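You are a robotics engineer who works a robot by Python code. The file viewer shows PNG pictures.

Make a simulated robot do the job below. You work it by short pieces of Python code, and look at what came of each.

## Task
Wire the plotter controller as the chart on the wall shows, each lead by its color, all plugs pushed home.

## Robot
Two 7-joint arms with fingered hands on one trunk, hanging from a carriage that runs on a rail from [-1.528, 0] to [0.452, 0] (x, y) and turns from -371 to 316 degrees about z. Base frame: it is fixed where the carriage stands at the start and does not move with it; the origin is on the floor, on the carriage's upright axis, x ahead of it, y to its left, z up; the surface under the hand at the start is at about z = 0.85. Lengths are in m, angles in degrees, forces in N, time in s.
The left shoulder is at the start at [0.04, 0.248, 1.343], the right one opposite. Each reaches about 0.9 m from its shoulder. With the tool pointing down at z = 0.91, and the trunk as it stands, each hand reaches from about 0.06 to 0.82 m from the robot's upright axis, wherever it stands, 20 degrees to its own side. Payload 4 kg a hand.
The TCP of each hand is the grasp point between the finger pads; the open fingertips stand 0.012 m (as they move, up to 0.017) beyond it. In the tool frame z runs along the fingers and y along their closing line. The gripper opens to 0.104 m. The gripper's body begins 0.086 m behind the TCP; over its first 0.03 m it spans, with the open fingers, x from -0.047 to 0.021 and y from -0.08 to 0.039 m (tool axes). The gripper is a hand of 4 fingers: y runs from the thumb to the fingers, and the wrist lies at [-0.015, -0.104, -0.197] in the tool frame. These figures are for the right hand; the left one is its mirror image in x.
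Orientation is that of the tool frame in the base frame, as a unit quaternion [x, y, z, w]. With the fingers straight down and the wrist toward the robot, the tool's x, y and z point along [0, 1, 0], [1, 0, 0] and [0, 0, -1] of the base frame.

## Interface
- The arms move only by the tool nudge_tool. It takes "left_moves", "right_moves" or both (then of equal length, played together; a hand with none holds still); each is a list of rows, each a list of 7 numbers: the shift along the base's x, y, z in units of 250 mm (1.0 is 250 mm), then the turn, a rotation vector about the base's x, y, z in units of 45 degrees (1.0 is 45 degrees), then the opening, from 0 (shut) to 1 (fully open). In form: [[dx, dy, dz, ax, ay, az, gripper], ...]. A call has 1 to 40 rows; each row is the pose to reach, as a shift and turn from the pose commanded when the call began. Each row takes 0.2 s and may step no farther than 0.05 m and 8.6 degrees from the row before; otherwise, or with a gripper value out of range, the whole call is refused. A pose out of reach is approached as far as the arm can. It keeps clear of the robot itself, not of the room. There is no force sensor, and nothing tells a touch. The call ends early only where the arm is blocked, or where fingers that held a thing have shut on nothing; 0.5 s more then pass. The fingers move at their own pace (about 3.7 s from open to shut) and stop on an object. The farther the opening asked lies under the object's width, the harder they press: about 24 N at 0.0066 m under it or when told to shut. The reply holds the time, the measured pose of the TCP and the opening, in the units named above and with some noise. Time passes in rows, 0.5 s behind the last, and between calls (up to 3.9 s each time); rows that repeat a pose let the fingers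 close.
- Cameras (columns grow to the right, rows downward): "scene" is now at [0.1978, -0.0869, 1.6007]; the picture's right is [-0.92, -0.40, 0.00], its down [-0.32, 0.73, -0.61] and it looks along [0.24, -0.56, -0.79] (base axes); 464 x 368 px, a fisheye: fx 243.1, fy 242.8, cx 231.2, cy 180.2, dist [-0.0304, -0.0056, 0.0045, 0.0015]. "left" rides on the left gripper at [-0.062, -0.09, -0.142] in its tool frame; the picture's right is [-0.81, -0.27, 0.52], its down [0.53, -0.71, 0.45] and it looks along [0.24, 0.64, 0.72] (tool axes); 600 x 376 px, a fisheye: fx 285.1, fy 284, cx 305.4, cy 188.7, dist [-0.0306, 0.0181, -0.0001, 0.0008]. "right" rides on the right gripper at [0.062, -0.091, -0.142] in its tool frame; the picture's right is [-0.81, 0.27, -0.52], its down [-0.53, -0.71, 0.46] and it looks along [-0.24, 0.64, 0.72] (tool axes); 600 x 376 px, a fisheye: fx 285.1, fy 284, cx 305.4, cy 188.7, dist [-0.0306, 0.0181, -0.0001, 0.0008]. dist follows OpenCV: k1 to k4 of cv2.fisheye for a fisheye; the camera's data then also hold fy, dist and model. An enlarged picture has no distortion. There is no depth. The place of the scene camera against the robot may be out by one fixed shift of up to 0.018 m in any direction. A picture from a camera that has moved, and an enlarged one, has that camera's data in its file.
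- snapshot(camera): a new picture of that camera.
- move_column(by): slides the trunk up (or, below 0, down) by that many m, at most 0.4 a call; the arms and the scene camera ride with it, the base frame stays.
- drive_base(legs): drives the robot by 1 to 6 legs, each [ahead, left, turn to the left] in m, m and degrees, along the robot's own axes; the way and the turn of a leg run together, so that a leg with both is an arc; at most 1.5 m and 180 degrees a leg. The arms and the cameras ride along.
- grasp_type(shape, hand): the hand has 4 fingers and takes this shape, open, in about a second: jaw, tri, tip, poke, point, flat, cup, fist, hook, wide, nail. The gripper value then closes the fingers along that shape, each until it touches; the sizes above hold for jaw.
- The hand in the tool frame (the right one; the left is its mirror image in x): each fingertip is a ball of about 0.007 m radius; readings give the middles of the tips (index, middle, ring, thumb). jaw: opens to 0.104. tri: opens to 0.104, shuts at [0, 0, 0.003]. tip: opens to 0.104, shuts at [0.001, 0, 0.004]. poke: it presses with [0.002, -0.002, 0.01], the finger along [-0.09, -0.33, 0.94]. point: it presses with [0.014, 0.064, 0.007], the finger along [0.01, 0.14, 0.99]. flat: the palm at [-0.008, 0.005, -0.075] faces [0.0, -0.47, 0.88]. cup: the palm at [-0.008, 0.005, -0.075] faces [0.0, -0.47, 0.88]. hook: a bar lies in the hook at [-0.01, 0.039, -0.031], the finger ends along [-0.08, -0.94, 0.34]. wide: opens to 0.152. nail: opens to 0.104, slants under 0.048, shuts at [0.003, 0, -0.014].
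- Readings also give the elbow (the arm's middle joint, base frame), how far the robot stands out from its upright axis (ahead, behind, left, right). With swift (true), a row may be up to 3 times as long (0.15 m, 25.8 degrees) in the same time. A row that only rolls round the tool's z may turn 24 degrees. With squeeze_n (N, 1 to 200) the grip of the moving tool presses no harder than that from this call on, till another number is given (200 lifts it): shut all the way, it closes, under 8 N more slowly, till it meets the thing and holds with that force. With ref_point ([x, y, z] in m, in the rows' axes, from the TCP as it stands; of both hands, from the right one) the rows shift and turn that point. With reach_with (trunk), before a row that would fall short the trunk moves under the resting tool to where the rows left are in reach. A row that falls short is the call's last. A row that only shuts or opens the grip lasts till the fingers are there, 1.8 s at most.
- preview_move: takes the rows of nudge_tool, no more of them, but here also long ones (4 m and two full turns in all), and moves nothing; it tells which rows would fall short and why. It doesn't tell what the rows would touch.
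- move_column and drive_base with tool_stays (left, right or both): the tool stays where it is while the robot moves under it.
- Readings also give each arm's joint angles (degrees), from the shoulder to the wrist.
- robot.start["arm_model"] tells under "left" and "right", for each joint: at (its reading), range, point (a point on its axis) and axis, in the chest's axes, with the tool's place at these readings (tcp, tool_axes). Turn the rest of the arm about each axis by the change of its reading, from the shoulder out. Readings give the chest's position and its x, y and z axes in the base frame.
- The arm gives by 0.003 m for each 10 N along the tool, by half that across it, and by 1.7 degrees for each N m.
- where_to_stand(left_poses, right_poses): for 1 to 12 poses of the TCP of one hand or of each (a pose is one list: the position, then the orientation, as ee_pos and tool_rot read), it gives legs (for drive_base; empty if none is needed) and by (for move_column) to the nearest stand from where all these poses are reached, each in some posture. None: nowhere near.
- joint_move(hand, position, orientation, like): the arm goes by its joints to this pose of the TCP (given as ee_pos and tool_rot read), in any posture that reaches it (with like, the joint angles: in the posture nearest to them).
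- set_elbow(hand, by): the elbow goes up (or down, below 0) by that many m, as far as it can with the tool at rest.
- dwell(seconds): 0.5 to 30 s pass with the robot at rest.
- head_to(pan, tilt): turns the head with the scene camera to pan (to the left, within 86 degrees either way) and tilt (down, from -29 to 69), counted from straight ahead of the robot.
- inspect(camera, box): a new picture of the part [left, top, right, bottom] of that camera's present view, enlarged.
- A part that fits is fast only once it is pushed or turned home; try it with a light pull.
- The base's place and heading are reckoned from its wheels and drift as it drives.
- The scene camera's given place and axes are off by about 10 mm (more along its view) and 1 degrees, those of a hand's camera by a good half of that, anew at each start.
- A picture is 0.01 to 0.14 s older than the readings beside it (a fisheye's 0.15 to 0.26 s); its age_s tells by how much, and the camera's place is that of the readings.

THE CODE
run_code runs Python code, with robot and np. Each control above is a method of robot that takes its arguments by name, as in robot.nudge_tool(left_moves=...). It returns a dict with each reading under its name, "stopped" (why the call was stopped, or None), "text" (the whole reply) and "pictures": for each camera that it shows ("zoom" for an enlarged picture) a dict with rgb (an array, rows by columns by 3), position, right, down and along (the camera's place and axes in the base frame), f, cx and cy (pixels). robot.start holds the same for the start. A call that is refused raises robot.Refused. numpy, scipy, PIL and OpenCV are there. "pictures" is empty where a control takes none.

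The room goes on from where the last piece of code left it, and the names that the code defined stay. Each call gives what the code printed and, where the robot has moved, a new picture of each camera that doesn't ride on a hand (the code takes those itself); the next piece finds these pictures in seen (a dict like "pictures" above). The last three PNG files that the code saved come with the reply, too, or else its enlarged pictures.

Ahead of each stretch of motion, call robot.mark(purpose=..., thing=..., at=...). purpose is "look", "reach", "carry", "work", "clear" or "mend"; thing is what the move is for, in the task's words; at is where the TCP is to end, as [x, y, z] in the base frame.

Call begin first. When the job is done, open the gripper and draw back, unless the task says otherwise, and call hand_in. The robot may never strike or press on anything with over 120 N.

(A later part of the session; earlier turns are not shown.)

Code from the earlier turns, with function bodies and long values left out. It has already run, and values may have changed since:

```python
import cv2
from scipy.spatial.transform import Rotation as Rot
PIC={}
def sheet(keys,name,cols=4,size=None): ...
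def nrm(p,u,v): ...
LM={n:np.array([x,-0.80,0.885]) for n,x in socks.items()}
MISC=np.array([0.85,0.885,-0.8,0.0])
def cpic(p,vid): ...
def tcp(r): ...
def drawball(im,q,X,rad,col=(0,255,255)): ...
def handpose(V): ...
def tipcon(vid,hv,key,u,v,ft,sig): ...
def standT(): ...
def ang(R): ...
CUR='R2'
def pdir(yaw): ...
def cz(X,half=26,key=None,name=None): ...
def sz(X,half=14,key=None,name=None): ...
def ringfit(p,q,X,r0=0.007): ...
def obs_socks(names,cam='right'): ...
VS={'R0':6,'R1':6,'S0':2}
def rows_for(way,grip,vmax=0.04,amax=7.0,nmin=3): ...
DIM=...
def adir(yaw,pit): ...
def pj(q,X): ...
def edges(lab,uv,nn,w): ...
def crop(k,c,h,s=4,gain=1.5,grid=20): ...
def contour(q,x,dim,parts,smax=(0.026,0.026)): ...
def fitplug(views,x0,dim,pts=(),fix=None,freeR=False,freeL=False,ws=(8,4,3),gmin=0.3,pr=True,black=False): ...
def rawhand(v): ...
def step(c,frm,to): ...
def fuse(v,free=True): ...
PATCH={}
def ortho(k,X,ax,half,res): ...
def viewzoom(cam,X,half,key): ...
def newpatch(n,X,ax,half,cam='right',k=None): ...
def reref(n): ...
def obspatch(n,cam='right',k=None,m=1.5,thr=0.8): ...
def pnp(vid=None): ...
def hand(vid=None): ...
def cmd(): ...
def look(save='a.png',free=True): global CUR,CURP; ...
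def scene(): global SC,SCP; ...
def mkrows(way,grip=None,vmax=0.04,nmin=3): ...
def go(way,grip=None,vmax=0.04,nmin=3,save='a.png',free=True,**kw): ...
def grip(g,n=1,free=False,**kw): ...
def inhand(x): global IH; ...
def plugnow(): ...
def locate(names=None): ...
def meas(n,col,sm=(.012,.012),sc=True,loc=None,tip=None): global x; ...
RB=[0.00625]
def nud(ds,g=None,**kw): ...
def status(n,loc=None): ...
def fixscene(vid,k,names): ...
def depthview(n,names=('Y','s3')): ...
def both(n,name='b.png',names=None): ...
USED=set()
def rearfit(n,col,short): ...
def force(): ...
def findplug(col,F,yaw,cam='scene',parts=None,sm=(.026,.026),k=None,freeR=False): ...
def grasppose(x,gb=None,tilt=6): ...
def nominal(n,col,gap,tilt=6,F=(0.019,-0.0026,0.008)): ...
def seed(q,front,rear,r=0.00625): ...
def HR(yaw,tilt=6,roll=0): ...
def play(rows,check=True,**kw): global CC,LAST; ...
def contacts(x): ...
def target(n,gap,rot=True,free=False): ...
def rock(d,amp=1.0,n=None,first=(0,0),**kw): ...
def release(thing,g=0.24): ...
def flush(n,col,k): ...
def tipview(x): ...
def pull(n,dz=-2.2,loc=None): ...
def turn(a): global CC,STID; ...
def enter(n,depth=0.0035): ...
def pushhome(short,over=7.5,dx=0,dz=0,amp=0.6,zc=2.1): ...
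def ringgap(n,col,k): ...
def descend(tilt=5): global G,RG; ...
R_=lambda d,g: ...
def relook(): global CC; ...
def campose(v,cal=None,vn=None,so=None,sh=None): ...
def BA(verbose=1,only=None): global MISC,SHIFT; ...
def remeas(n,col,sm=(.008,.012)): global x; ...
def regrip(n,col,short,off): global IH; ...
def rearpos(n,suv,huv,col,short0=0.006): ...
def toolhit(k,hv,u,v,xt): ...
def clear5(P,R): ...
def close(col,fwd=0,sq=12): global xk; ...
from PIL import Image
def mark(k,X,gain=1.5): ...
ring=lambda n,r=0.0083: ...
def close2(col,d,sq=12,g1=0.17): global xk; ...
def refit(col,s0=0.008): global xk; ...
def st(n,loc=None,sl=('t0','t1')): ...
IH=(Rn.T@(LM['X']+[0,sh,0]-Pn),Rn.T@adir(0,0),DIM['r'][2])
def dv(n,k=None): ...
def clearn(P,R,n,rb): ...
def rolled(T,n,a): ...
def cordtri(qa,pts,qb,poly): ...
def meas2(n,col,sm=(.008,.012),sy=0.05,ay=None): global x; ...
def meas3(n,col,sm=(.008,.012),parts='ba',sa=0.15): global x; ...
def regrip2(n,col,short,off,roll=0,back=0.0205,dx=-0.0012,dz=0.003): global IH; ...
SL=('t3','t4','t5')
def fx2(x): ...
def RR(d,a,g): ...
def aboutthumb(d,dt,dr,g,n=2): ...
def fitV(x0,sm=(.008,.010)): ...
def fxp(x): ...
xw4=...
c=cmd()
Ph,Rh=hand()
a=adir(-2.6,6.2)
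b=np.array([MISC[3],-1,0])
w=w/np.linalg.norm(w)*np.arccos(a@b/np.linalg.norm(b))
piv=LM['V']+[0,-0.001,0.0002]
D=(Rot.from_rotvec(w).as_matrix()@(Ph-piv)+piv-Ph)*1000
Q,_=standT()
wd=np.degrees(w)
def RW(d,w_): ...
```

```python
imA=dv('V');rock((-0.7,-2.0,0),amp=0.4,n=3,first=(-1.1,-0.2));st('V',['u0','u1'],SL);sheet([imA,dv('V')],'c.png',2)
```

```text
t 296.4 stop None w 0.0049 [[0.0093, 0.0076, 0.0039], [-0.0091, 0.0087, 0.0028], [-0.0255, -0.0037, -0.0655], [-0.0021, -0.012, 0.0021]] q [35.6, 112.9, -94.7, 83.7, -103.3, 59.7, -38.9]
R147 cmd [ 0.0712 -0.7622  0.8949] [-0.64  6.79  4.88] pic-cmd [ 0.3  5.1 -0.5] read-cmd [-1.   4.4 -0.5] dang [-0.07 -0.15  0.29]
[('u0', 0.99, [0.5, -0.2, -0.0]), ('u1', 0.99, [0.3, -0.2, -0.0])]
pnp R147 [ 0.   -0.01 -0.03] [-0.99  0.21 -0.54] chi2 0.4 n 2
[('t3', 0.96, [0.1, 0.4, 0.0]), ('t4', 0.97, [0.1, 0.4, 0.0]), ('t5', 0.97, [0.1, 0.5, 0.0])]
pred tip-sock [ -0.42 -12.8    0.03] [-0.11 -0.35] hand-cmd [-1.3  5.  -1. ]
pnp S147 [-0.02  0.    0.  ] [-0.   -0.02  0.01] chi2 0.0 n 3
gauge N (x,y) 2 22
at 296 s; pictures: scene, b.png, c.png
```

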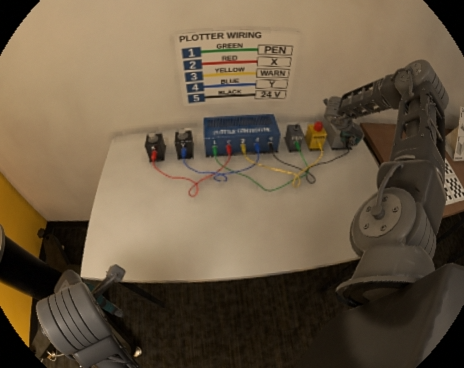

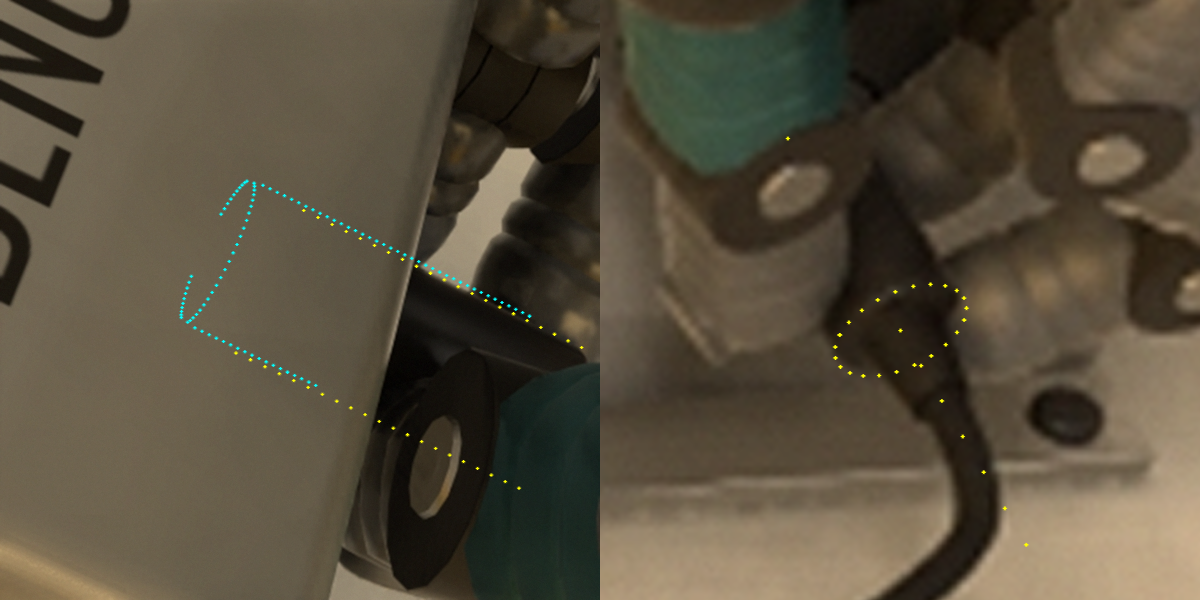

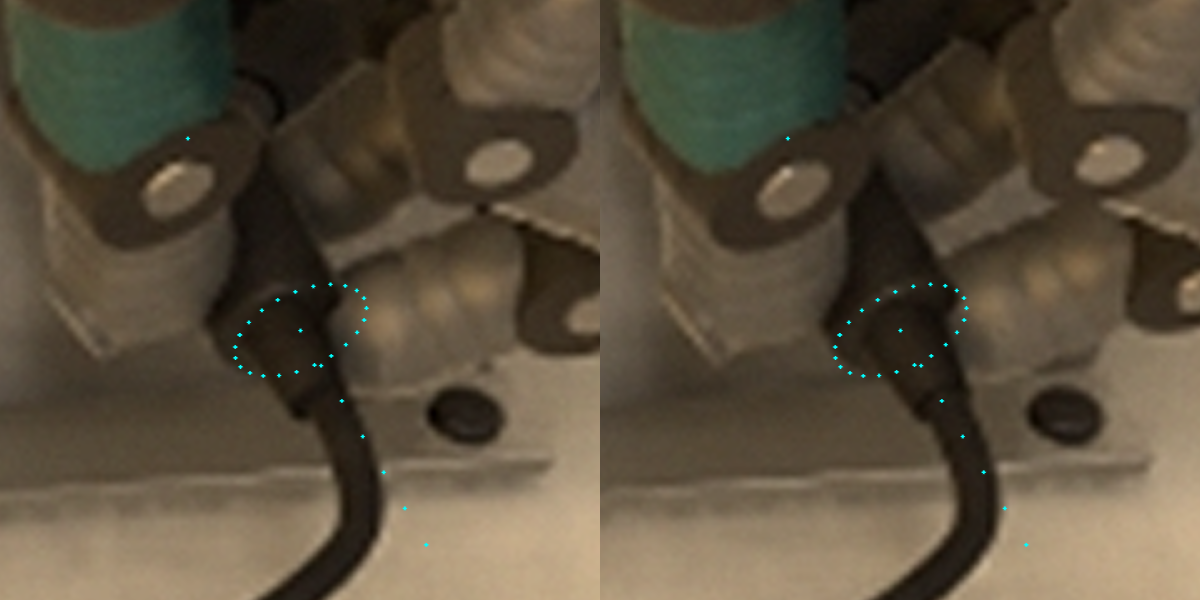

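```python
robot.mark(purpose='work',thing='light pull on black plug in 24 V socket',at=(cmd()[0]+[0,0.0075,-0.0012]).tolist())
imA=dv('V');nud([(0,3.2,-0.5),(0,6,-1.0),(0,7.5,-1.2)]);st('V',['u0','u1'],SL);sheet([imA,dv('V')],'c.png',2)
```

```text
t 297.5 stop None w 0.0039 [[0.0089, 0.009, 0.0036], [-0.0049, 0.0077, 0.0038], [-0.0255, -0.0037, -0.0655], [0.0011, -0.0132, 0.0022]] q [35.3, 113.5, -95.1, 85.1, -104.0, 59.0, -37.6]
R148 cmd [ 0.0712 -0.7547  0.8937] [-0.64  6.79  4.88] pic-cmd [0.8 0.  1. ] read-cmd [-1.1 -0.6 -0.7] dang [0.14 0.21 0.16]
[('u0', 0.98, [0.6, -0.2, -0.0]), ('u1', 0.99, [0.7, -0.2, -0.0])]
pnp R148 [ 0.    0.01 -0.04] [-0.53  0.11  0.09] chi2 0.2 n 2
[('t3', 0.96, [-0.1, 0.2, 0.0]), ('t4', 0.97, [-0.1, 0.3, 0.0]), ('t5', 0.97, [-0.1, 0.2, 0.0])]
pred tip-sock [  0.3  -10.44   0.3 ] [0.1  0.02] hand-cmd [-0.7 -0.1  0.2]
pnp S148 [-0.01 -0.    0.01] [ 0.01 -0.01  0.01] chi2 0.0 n 3
gauge N (x,y) 3 3
at 298 s; pictures: scene, b.png, c.png
```

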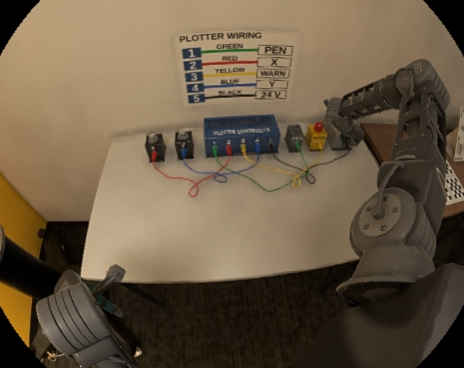

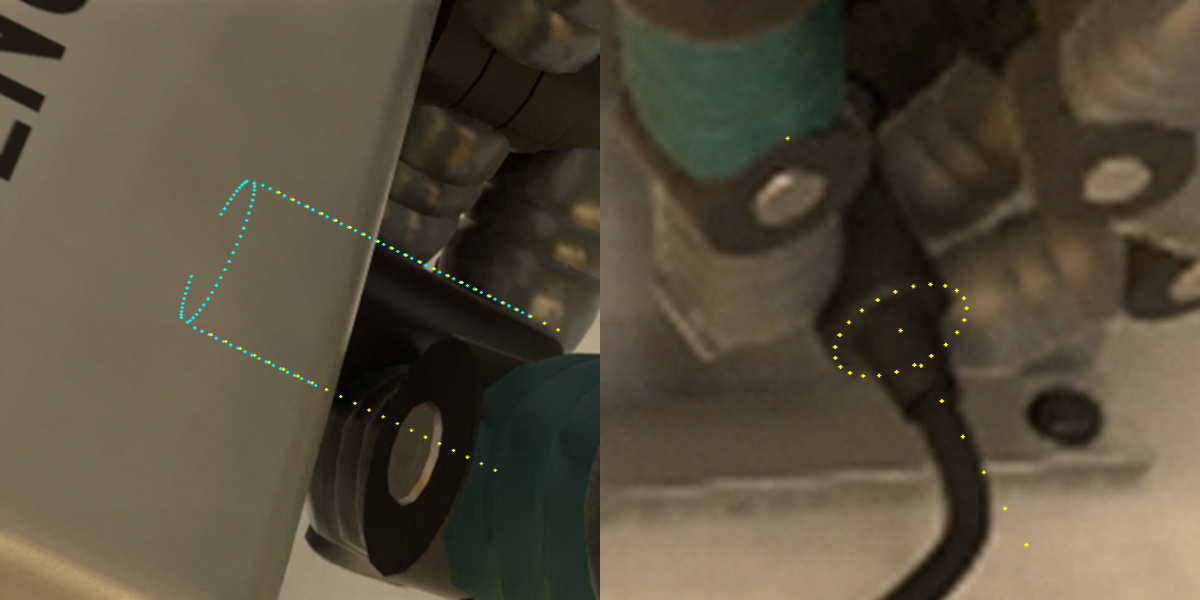

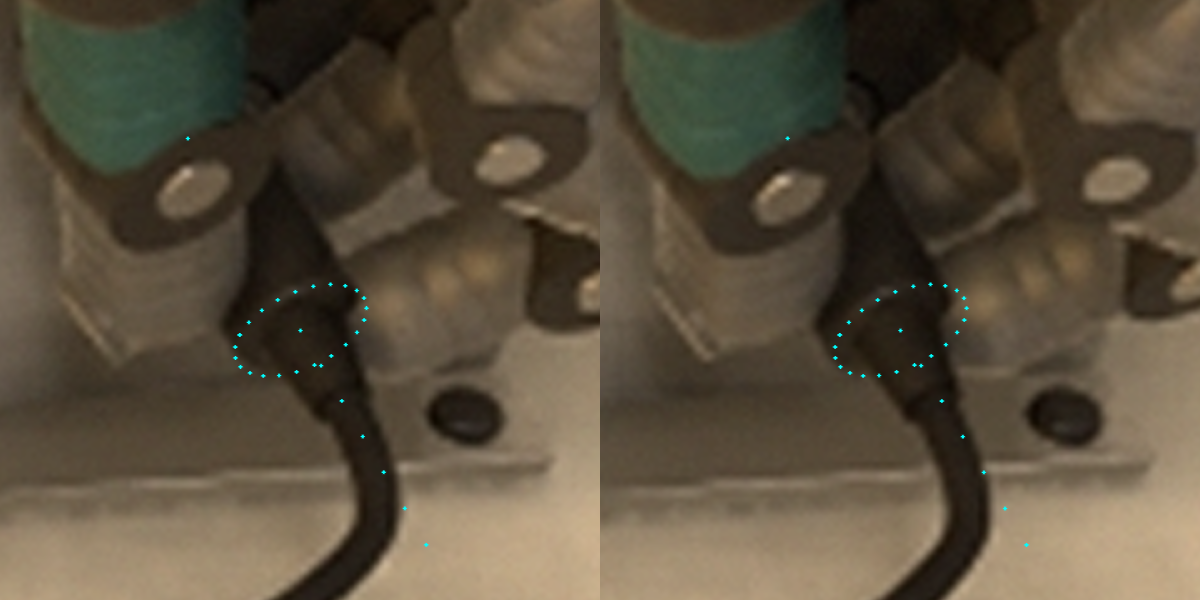

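```python
imA=dv('V');nud([(-0.3,1.0,-0.1),(-0.6,1.7,-0.2)]);st('V',['u0','u1'],SL);sheet([imA,dv('V')],'c.png',2)
```

```text
t 298.5 stop None w 0.0042 [[0.0105, 0.0083, 0.004], [-0.0064, 0.0089, 0.0034], [-0.0255, -0.0037, -0.0655], [0.0019, -0.0123, 0.0034]] q [36.8, 114.0, -95.8, 85.7, -104.7, 59.6, -37.7]
R149 cmd [ 0.0706 -0.753   0.8935] [-0.64  6.79  4.88] pic-cmd [ 1.6 -0.6  0.7] read-cmd [ 0.1 -0.4  0.6] dang [0.26 0.25 0.04]
[('u0', 0.98, [0.7, -0.1, -0.0]), ('u1', 0.99, [0.6, -0.2, -0.0])]
pnp R149 [-0.    0.   -0.08] [-0.77 -0.02 -0.14] chi2 0.4 n 2
[('t3', 0.96, [0.1, 0.1, 0.0]), ('t4', 0.97, [0.1, 0.1, 0.0]), ('t5', 0.97, [0.0, 0.1, 0.0])]
pred tip-sock [ 0.59 -9.05  0.41] [0.19 0.06] hand-cmd [ 0.1 -0.4  0.5]
pnp S149 [-0.  0. -0.] [-0.01 -0.01  0.  ] chi2 0.0 n 3
gauge N (x,y) 7 0
at 298 s; pictures: scene, b.png, c.png
```

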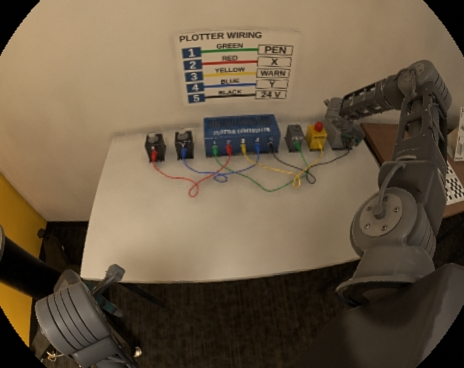

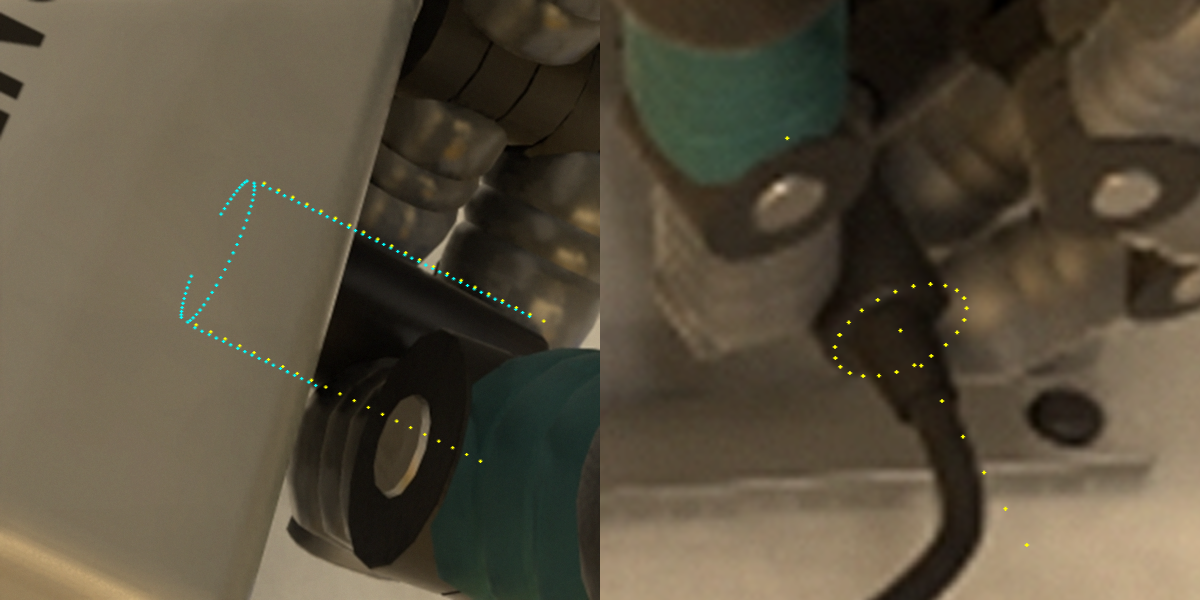

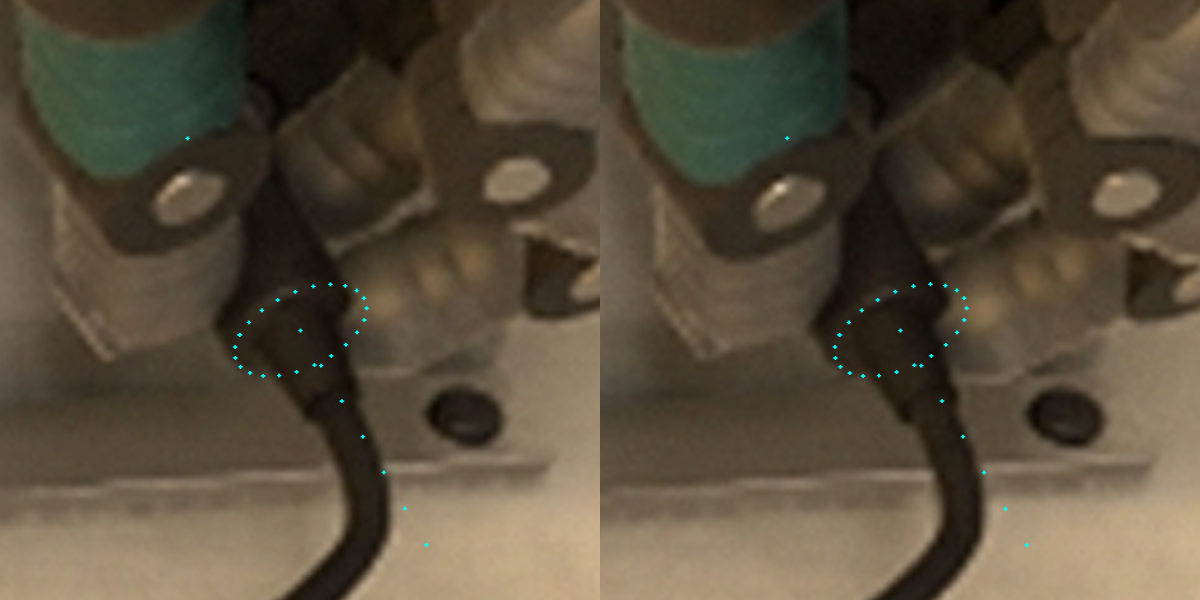

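```python
USED.add('V');c=cmd();E=np.array([0.17,-0.655,1.0])
robot.mark(purpose='clear',thing='black plug in 24 V socket',at=E.tolist());play([[0,0,0,0,0,0,0.24]],False)
go([(c[0]+[0,0.008,0.026],c[1]),(np.array([0.095,-0.71,0.96]),HR(0,5,2)),(E,HR(0,5))],grip=lambda i,n:0.24 if i<3 else min(1.0,0.24+0.76*(i-2)/(n-3)),vmax=0.03)
VS[CUR]=np.array([1.5,1.5,1.5,4,4,4]);locate(['u0','u1']);ims=[]
for n in('V','WARN','PEN'):
    try: k=cz(LM[n]+[0,0.008,0],15,'G'+n);ims.append(np.clip(PIC[k]['rgb']*1.4,0,255).astype(np.uint8))
    except Exception as e: print(n,e)
sheet(ims,'b.png',3)
k=sz(np.array([0.25,-0.68,0.86]),50,'w');Image.fromarray(PIC[k]['rgb']).resize((928,928),Image.LANCZOS).save('c.png')
```

```text
t 299.7 stop None w 0.0268 [[0.0086, 0.0188, 0.0035], [-0.0084, 0.0202, 0.0042], [-0.0255, -0.0067, -0.0558], [-0.0002, -0.0206, 0.0033]] q [36.8, 113.8, -95.8, 85.3, -104.5, 59.6, -37.8]
t 302.0 stop None w 0.098 [[0.0087, 0.0551, 0.0043], [-0.009, 0.0592, 0.0034], [-0.0255, -0.0067, -0.0558], [0.0003, -0.0585, 0.0027]] q [37.3, 135.6, -81.5, 118.4, -100.8, 72.5, -32.6]
R150 cmd [ 0.17  -0.655  1.   ] [ 0.  5. -0.] pic-cmd [ 0.4 -2.1  0.9] read-cmd [-0.7 -1.9  0.7] dang [-0.02  0.36  0.3 ]
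[('u0', 0.98, [1.2, -0.1, -0.0]), ('u1', 0.99, [1.4, -0.1, -0.0])]
pnp R150 [ 0.    0.04 -0.02] [-0.36  0.38  0.71] chi2 0.3 n 2
at 302 s; pictures: scene, a.png, b.png, c.png
```

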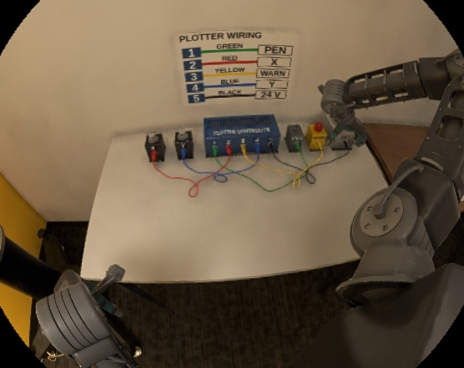

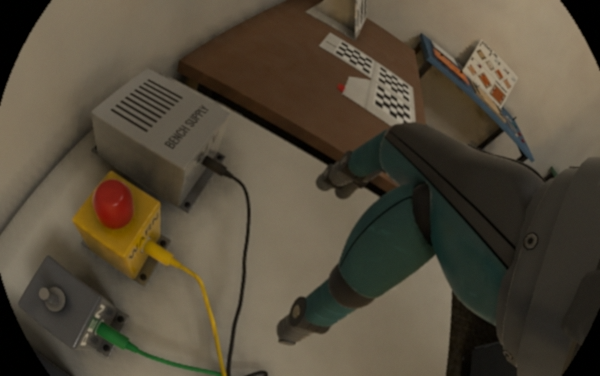

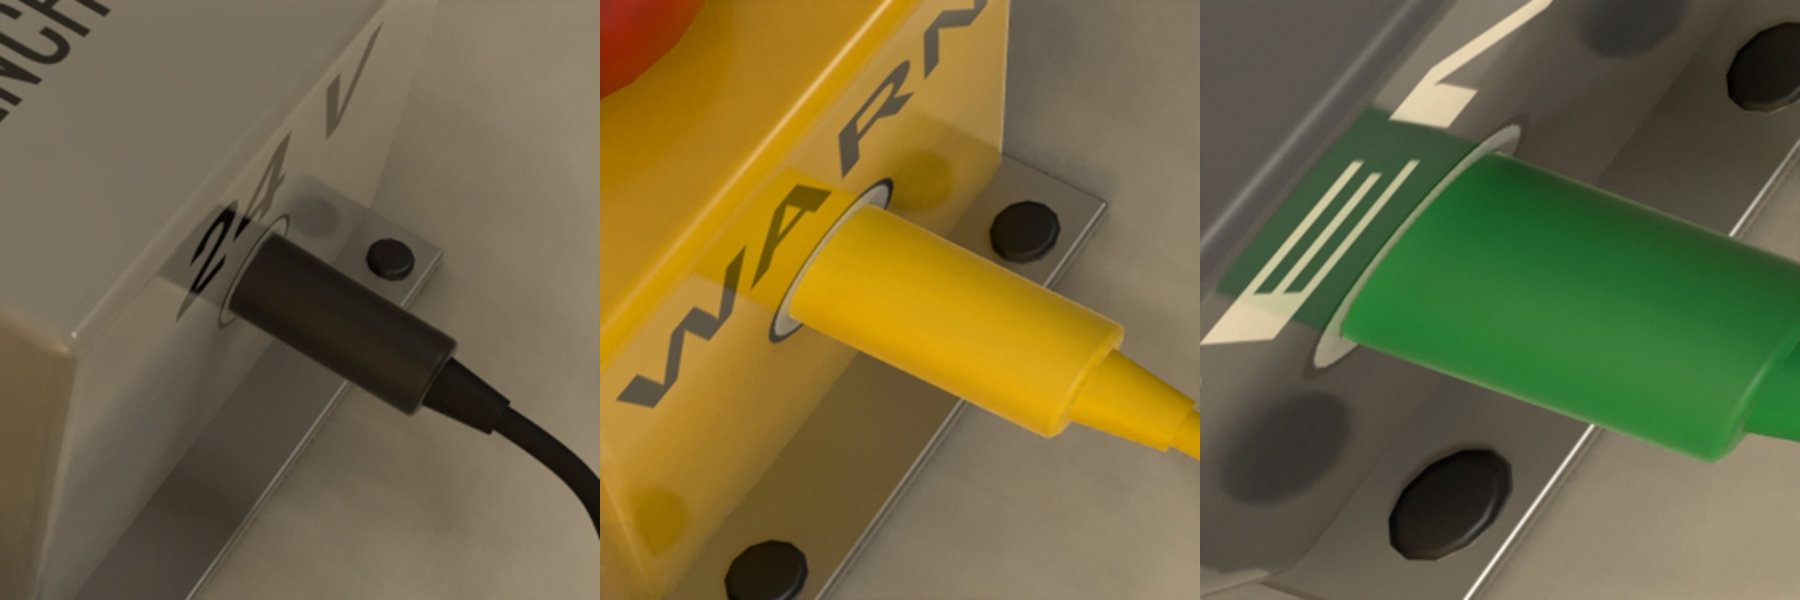

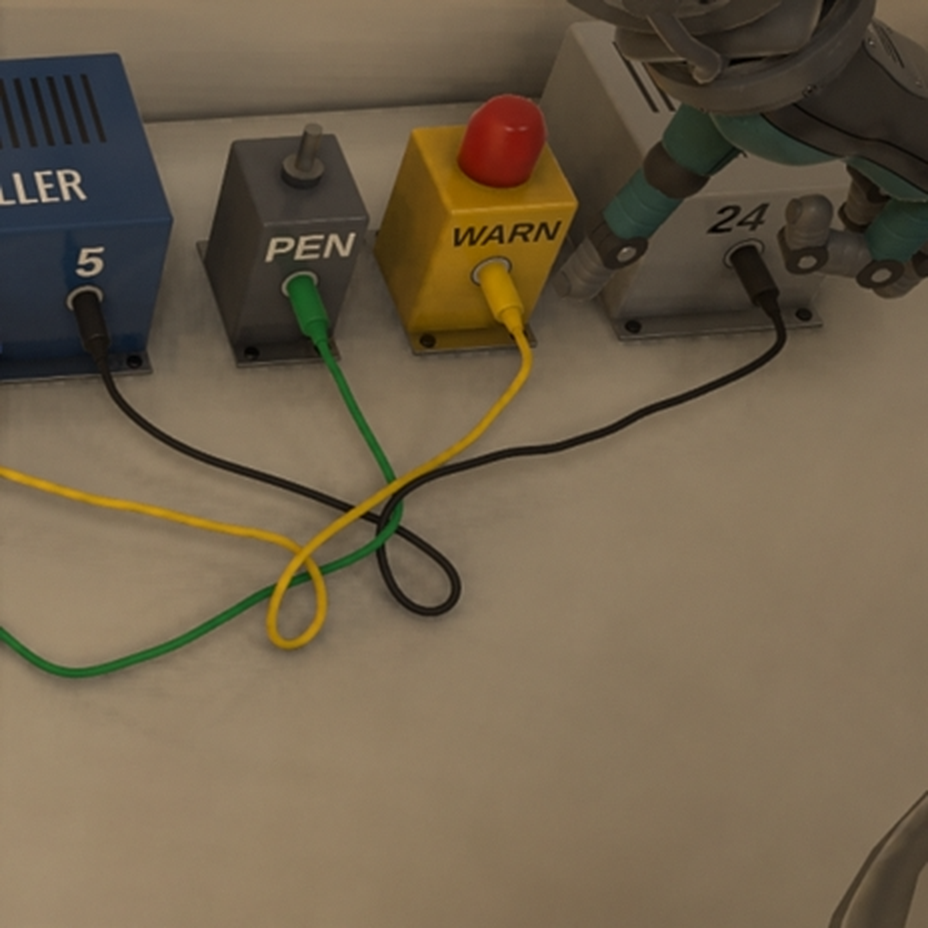

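```python
print([obspatch(m,'scene') for m in PATCH]);VS[SC]=1;pnp(SC);ims=[]
for n,col in(('s1','g'),('s2','r'),('s3','y'),('s4','b'),('s5','k'),('PEN','g'),('X','r'),('WARN','y'),('Y','b'),('V','k')):
    RB[0]=DIM[col][0];k=sz(LM[n]+[0,0.02,0],12,'E'+n);im=cv2.resize(dv(n,k)[0:500,50:550],(360,360),interpolation=cv2.INTER_AREA);cv2.putText(im,n,(5,350),0,0.7,(255,255,255),2);ims.append(im)
sheet(ims,'b.png',5)
p=robot.inspect(camera='scene',box=[130,20,380,210])['pictures']['zoom'];Image.fromarray(p['rgb']).resize((p['rgb'].shape[1]*3,p['rgb'].shape[0]*3),Image.LANCZOS).save('a.png')
```

```text
[('t0', 0.97, [-0.0, 0.2, 0.0]), ('t1', 0.96, [-0.1, 0.3, 0.0]), ('t2', 0.95, [-0.1, 0.2, 0.0]), ('t3', 0.96, [-0.0, 0.2, 0.0]), ('t4', 0.97, [-0.0, 0.3, 0.0]), ('t5', 0.97, [-0.1, 0.3, 0.0]), ('u0', 0.11), ('u1', 0.1)]
pnp S150 [-0.01  0.    0.01] [ 0.01 -0.01  0.01] chi2 0.0 n 6
at 302 s; pictures: b.png, a.png
```

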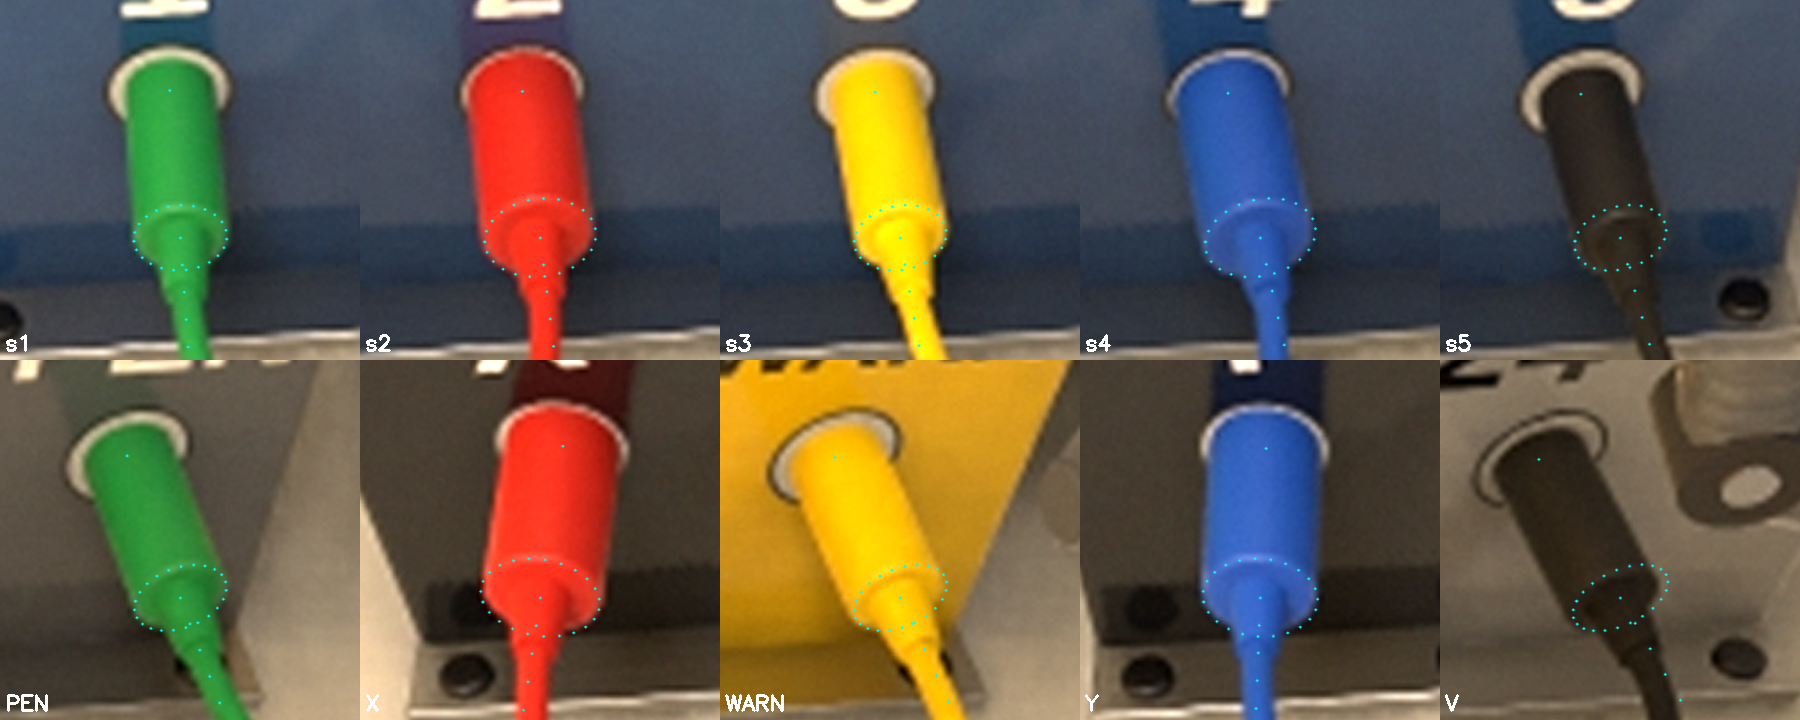

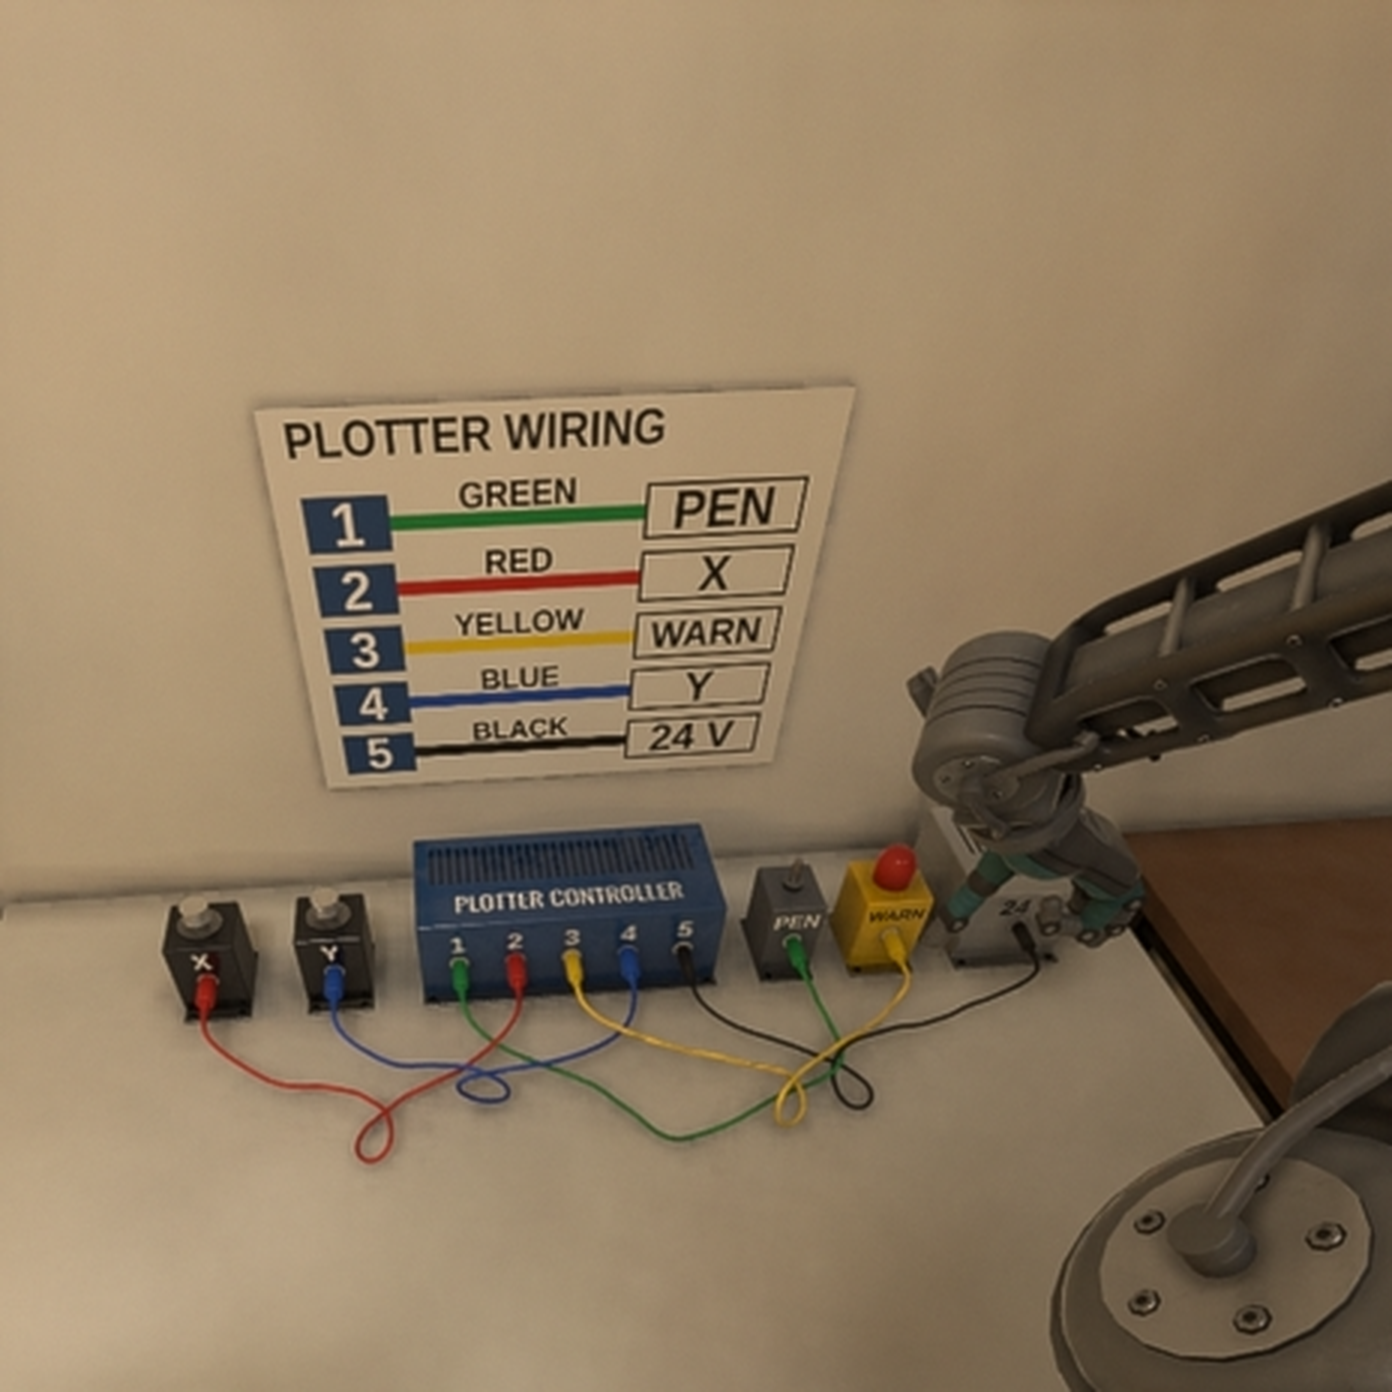

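```python
ims=[np.clip(PIC['R121_Gs5']['rgb']*1.6,0,255).astype(np.uint8),crop('R90_s3',(470,75),75,4,2.0,200)]
RB[0]=0.00625
for k in('S75_s4','S84_z','S150_Es5'): ims.append(dv('s5',k))
sheet(ims,'b.png',3)
```

```text
at 302 s; pictures: b.png
```

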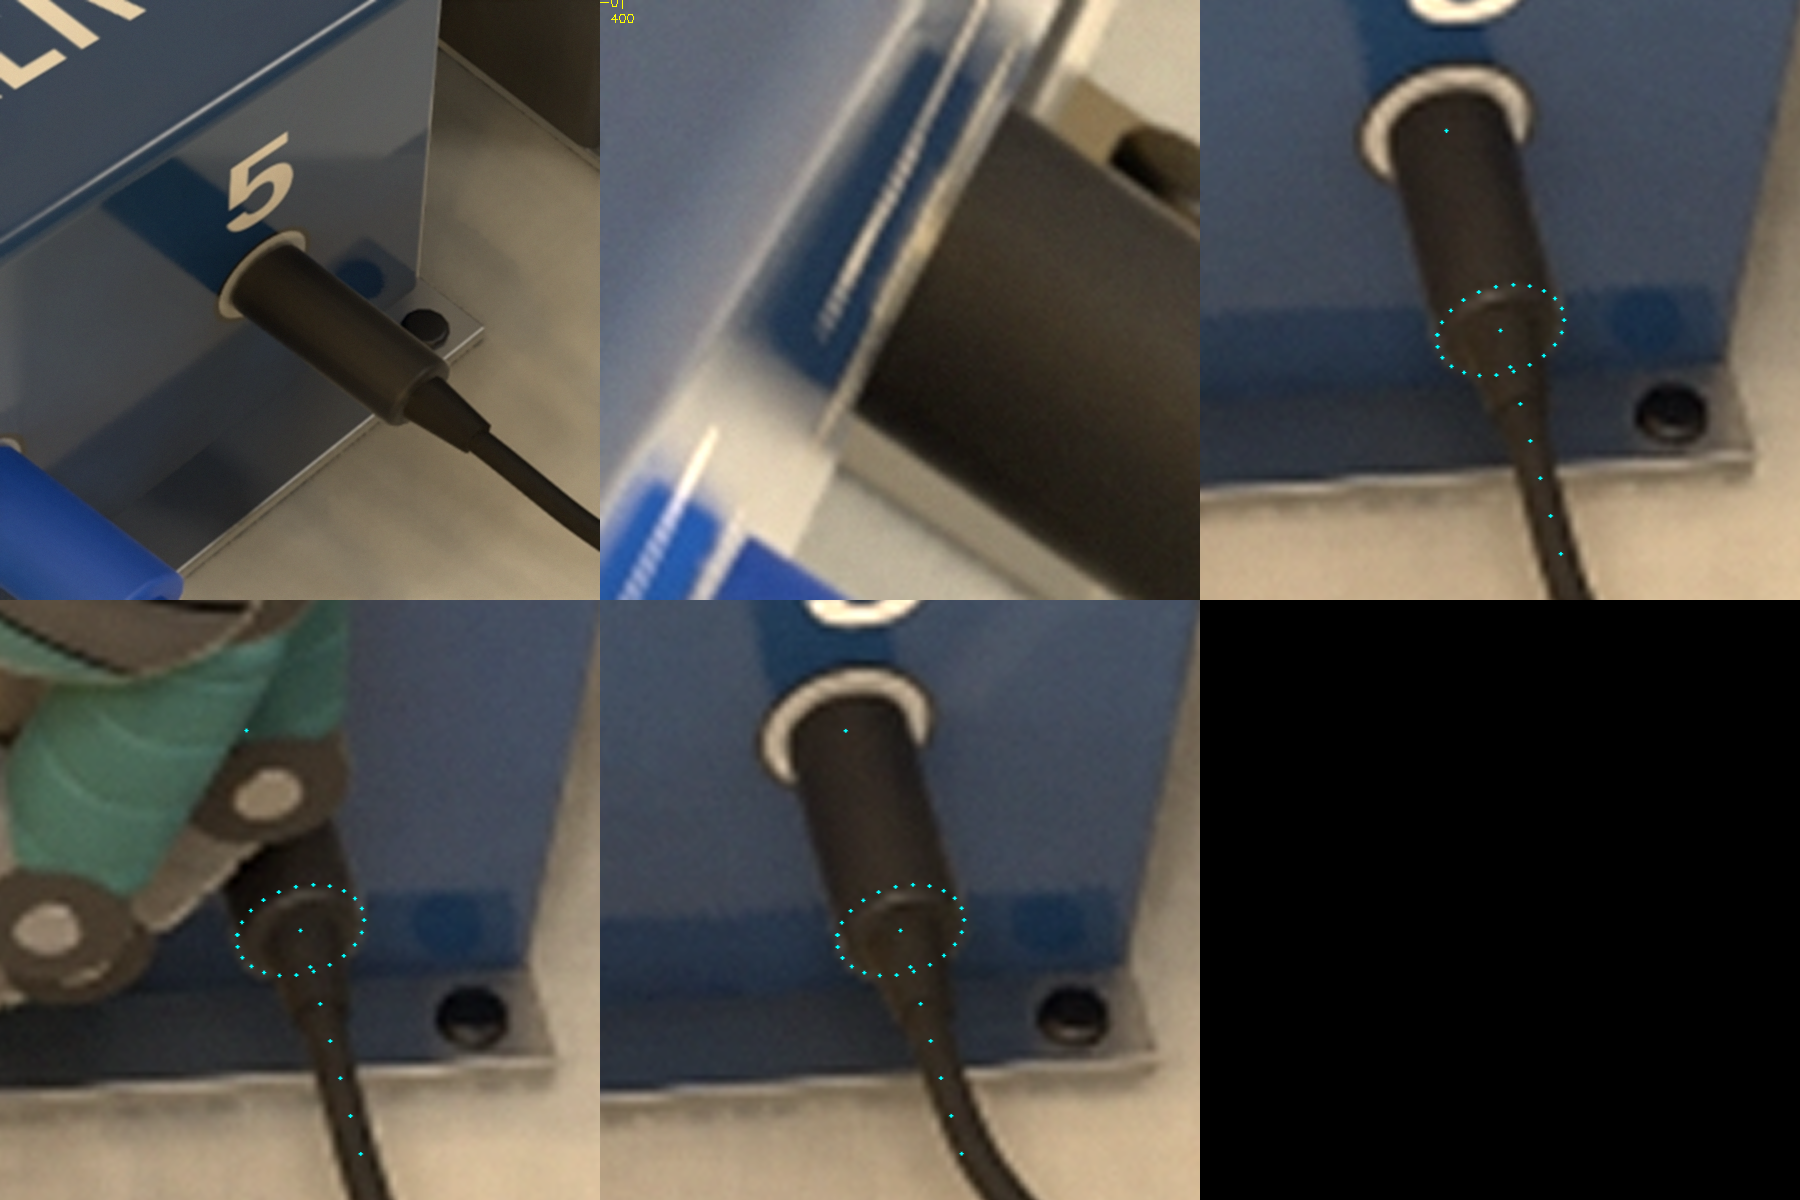

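```python
ims=[crop('R90_s3',(395,190),75,4,1.8,20),crop('R90_s3',(225,505),90,3,1.8,20)]
for n in('s5','s3','s4','s2'):
    k='R121_G'+n;ims.append(crop(k,pj(cpic(PIC[k],'R121'),LM[n]),75 if n!='s2' else 100,4 if n!='s2' else 3,1.7,20))
sheet(ims,'b.png',3)
print([k for k in PIC if k.endswith('s5') or k.endswith('_s4')])
```

```text
['S0_s4', 'S0_s5', 'R0_s4', 'S1_s4', 'S1_s5', 'R2_s4', 'R2_s5', 'R3_s4', 'R3_s5', 'R6_s4', 'S6_s4', 'R22_s4', 'R22_s5', 'R32_s4', 'R33_s4', 'R43_s4', 'R48_s4', 'R49_s4', 'R51_s4', 'R52_s4', 'S55_s4', 'R69_s4', 'R70_s4', 'R71_s4', 'S75_s4', 'R89_Fs5', 'R121_Gs5', 'S150_Es5']
at 302 s; pictures: b.png
```

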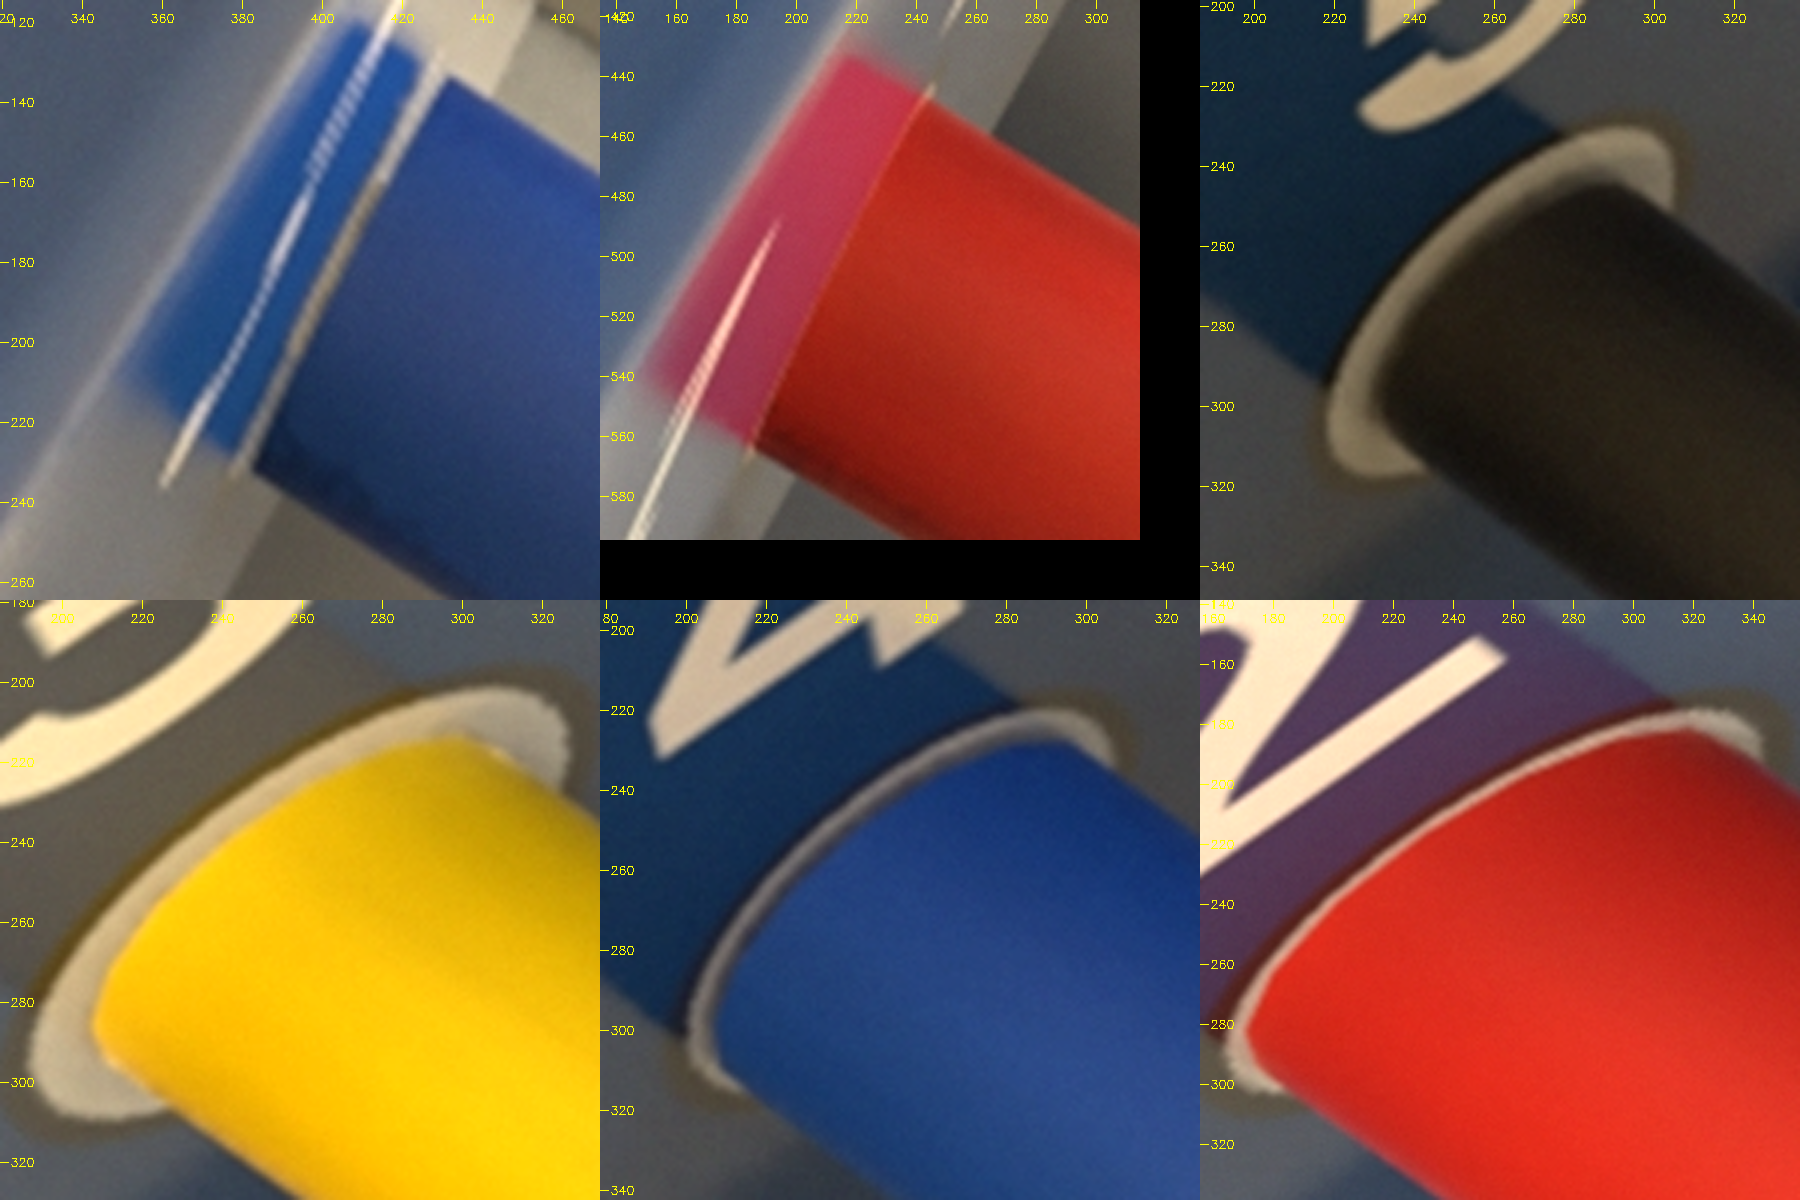

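```python
RB[0]=0.00625;sh=0.0009
P=LM['s5']+[-0.0006,sh+0.0203,0.0033]-np.array([0.0005,-0.0008,0.0002]);c=cmd()
robot.mark(purpose='mend',thing='black plug not quite home in socket 5',at=P.tolist())
go([(np.array([0.33,-0.71,0.975]),HR(-2,6)),(P+[-0.002,0.008,0.035],HR(-3,6)),(P,HR(-3,6))],grip=lambda i,n:max(0.2,1-0.8*(i+1)/3),vmax=0.022,save=None)
def atplug(n,col,sh):
    global IH
    VS[CUR]=np.array([1.5,1.5,1.5,4,4,4]);locate();Pn,Rn=hand();IH=(Rn.T@(LM[n]+[0,sh,0]-Pn),Rn.T@adir(0,0),DIM[col][2]);contacts(plugnow())
    print([obspatch(m,'scene') for m in PATCH]);status(n,[]);force()
atplug('s5','k',sh)
```

```text
t 305.8 stop None w 0.0204 [[0.0093, 0.0178, 0.0034], [-0.0087, 0.0176, 0.0039], [-0.0255, -0.0073, -0.0546], [-0.0003, -0.019, 0.0031]] q [28.2, 89.9, -53.7, 88.1, -110.3, 96.0, -21.9]
R151 cmd [ 0.381  -0.7528  0.8933] [-3.  6.  0.] pic-cmd [-0.7 -0.8  0.9] read-cmd [-1.9 -1.9 -0.1] dang [0.05 0.17 0.06]
[None, None, None, None, ('t4', 0.98, [0.6, 0.5, 0.0]), ('t5', 0.98, [0.8, 0.5, 0.0]), ('u0', 0.22), ('u1', 0.96, [4.0, 0.2, 0.0])]
pnp R151 [-0.01  0.06 -0.04] [-0.25 -0.65  0.61] chi2 0.4 n 3
index s,lat,up [-11.2 -20.4   1.6] | middle s,lat,up [-29.  -19.3  -0.8] | thumb s,lat,up [-18.8  16.8   0.9] | 
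[('t0', 0.97, [0.1, 0.1, 0.0]), ('t1', 0.95, [0.0, 0.1, 0.0]), ('t2', 0.95, [0.1, 0.1, 0.0]), ('t3', 0.96, [0.1, 0.2, 0.0]), ('t4', 0.15), ('t5', 0.13), ('u0', 0.94, [0.1, 0.2, 0.0]), ('u1', 0.95, [0.1, 0.2, 0.0])]
pred tip-sock [ 0.   -8.01  0.  ] [-0.  0.] hand-cmd [-1.  -1.3  0.9]
pnp S151 [-0.    0.01  0.  ] [-0.02 -0.02 -0.01] chi2 0.0 n 6
gauge N (x,y) 0 0
at 306 s; pictures: scene, b.png
```

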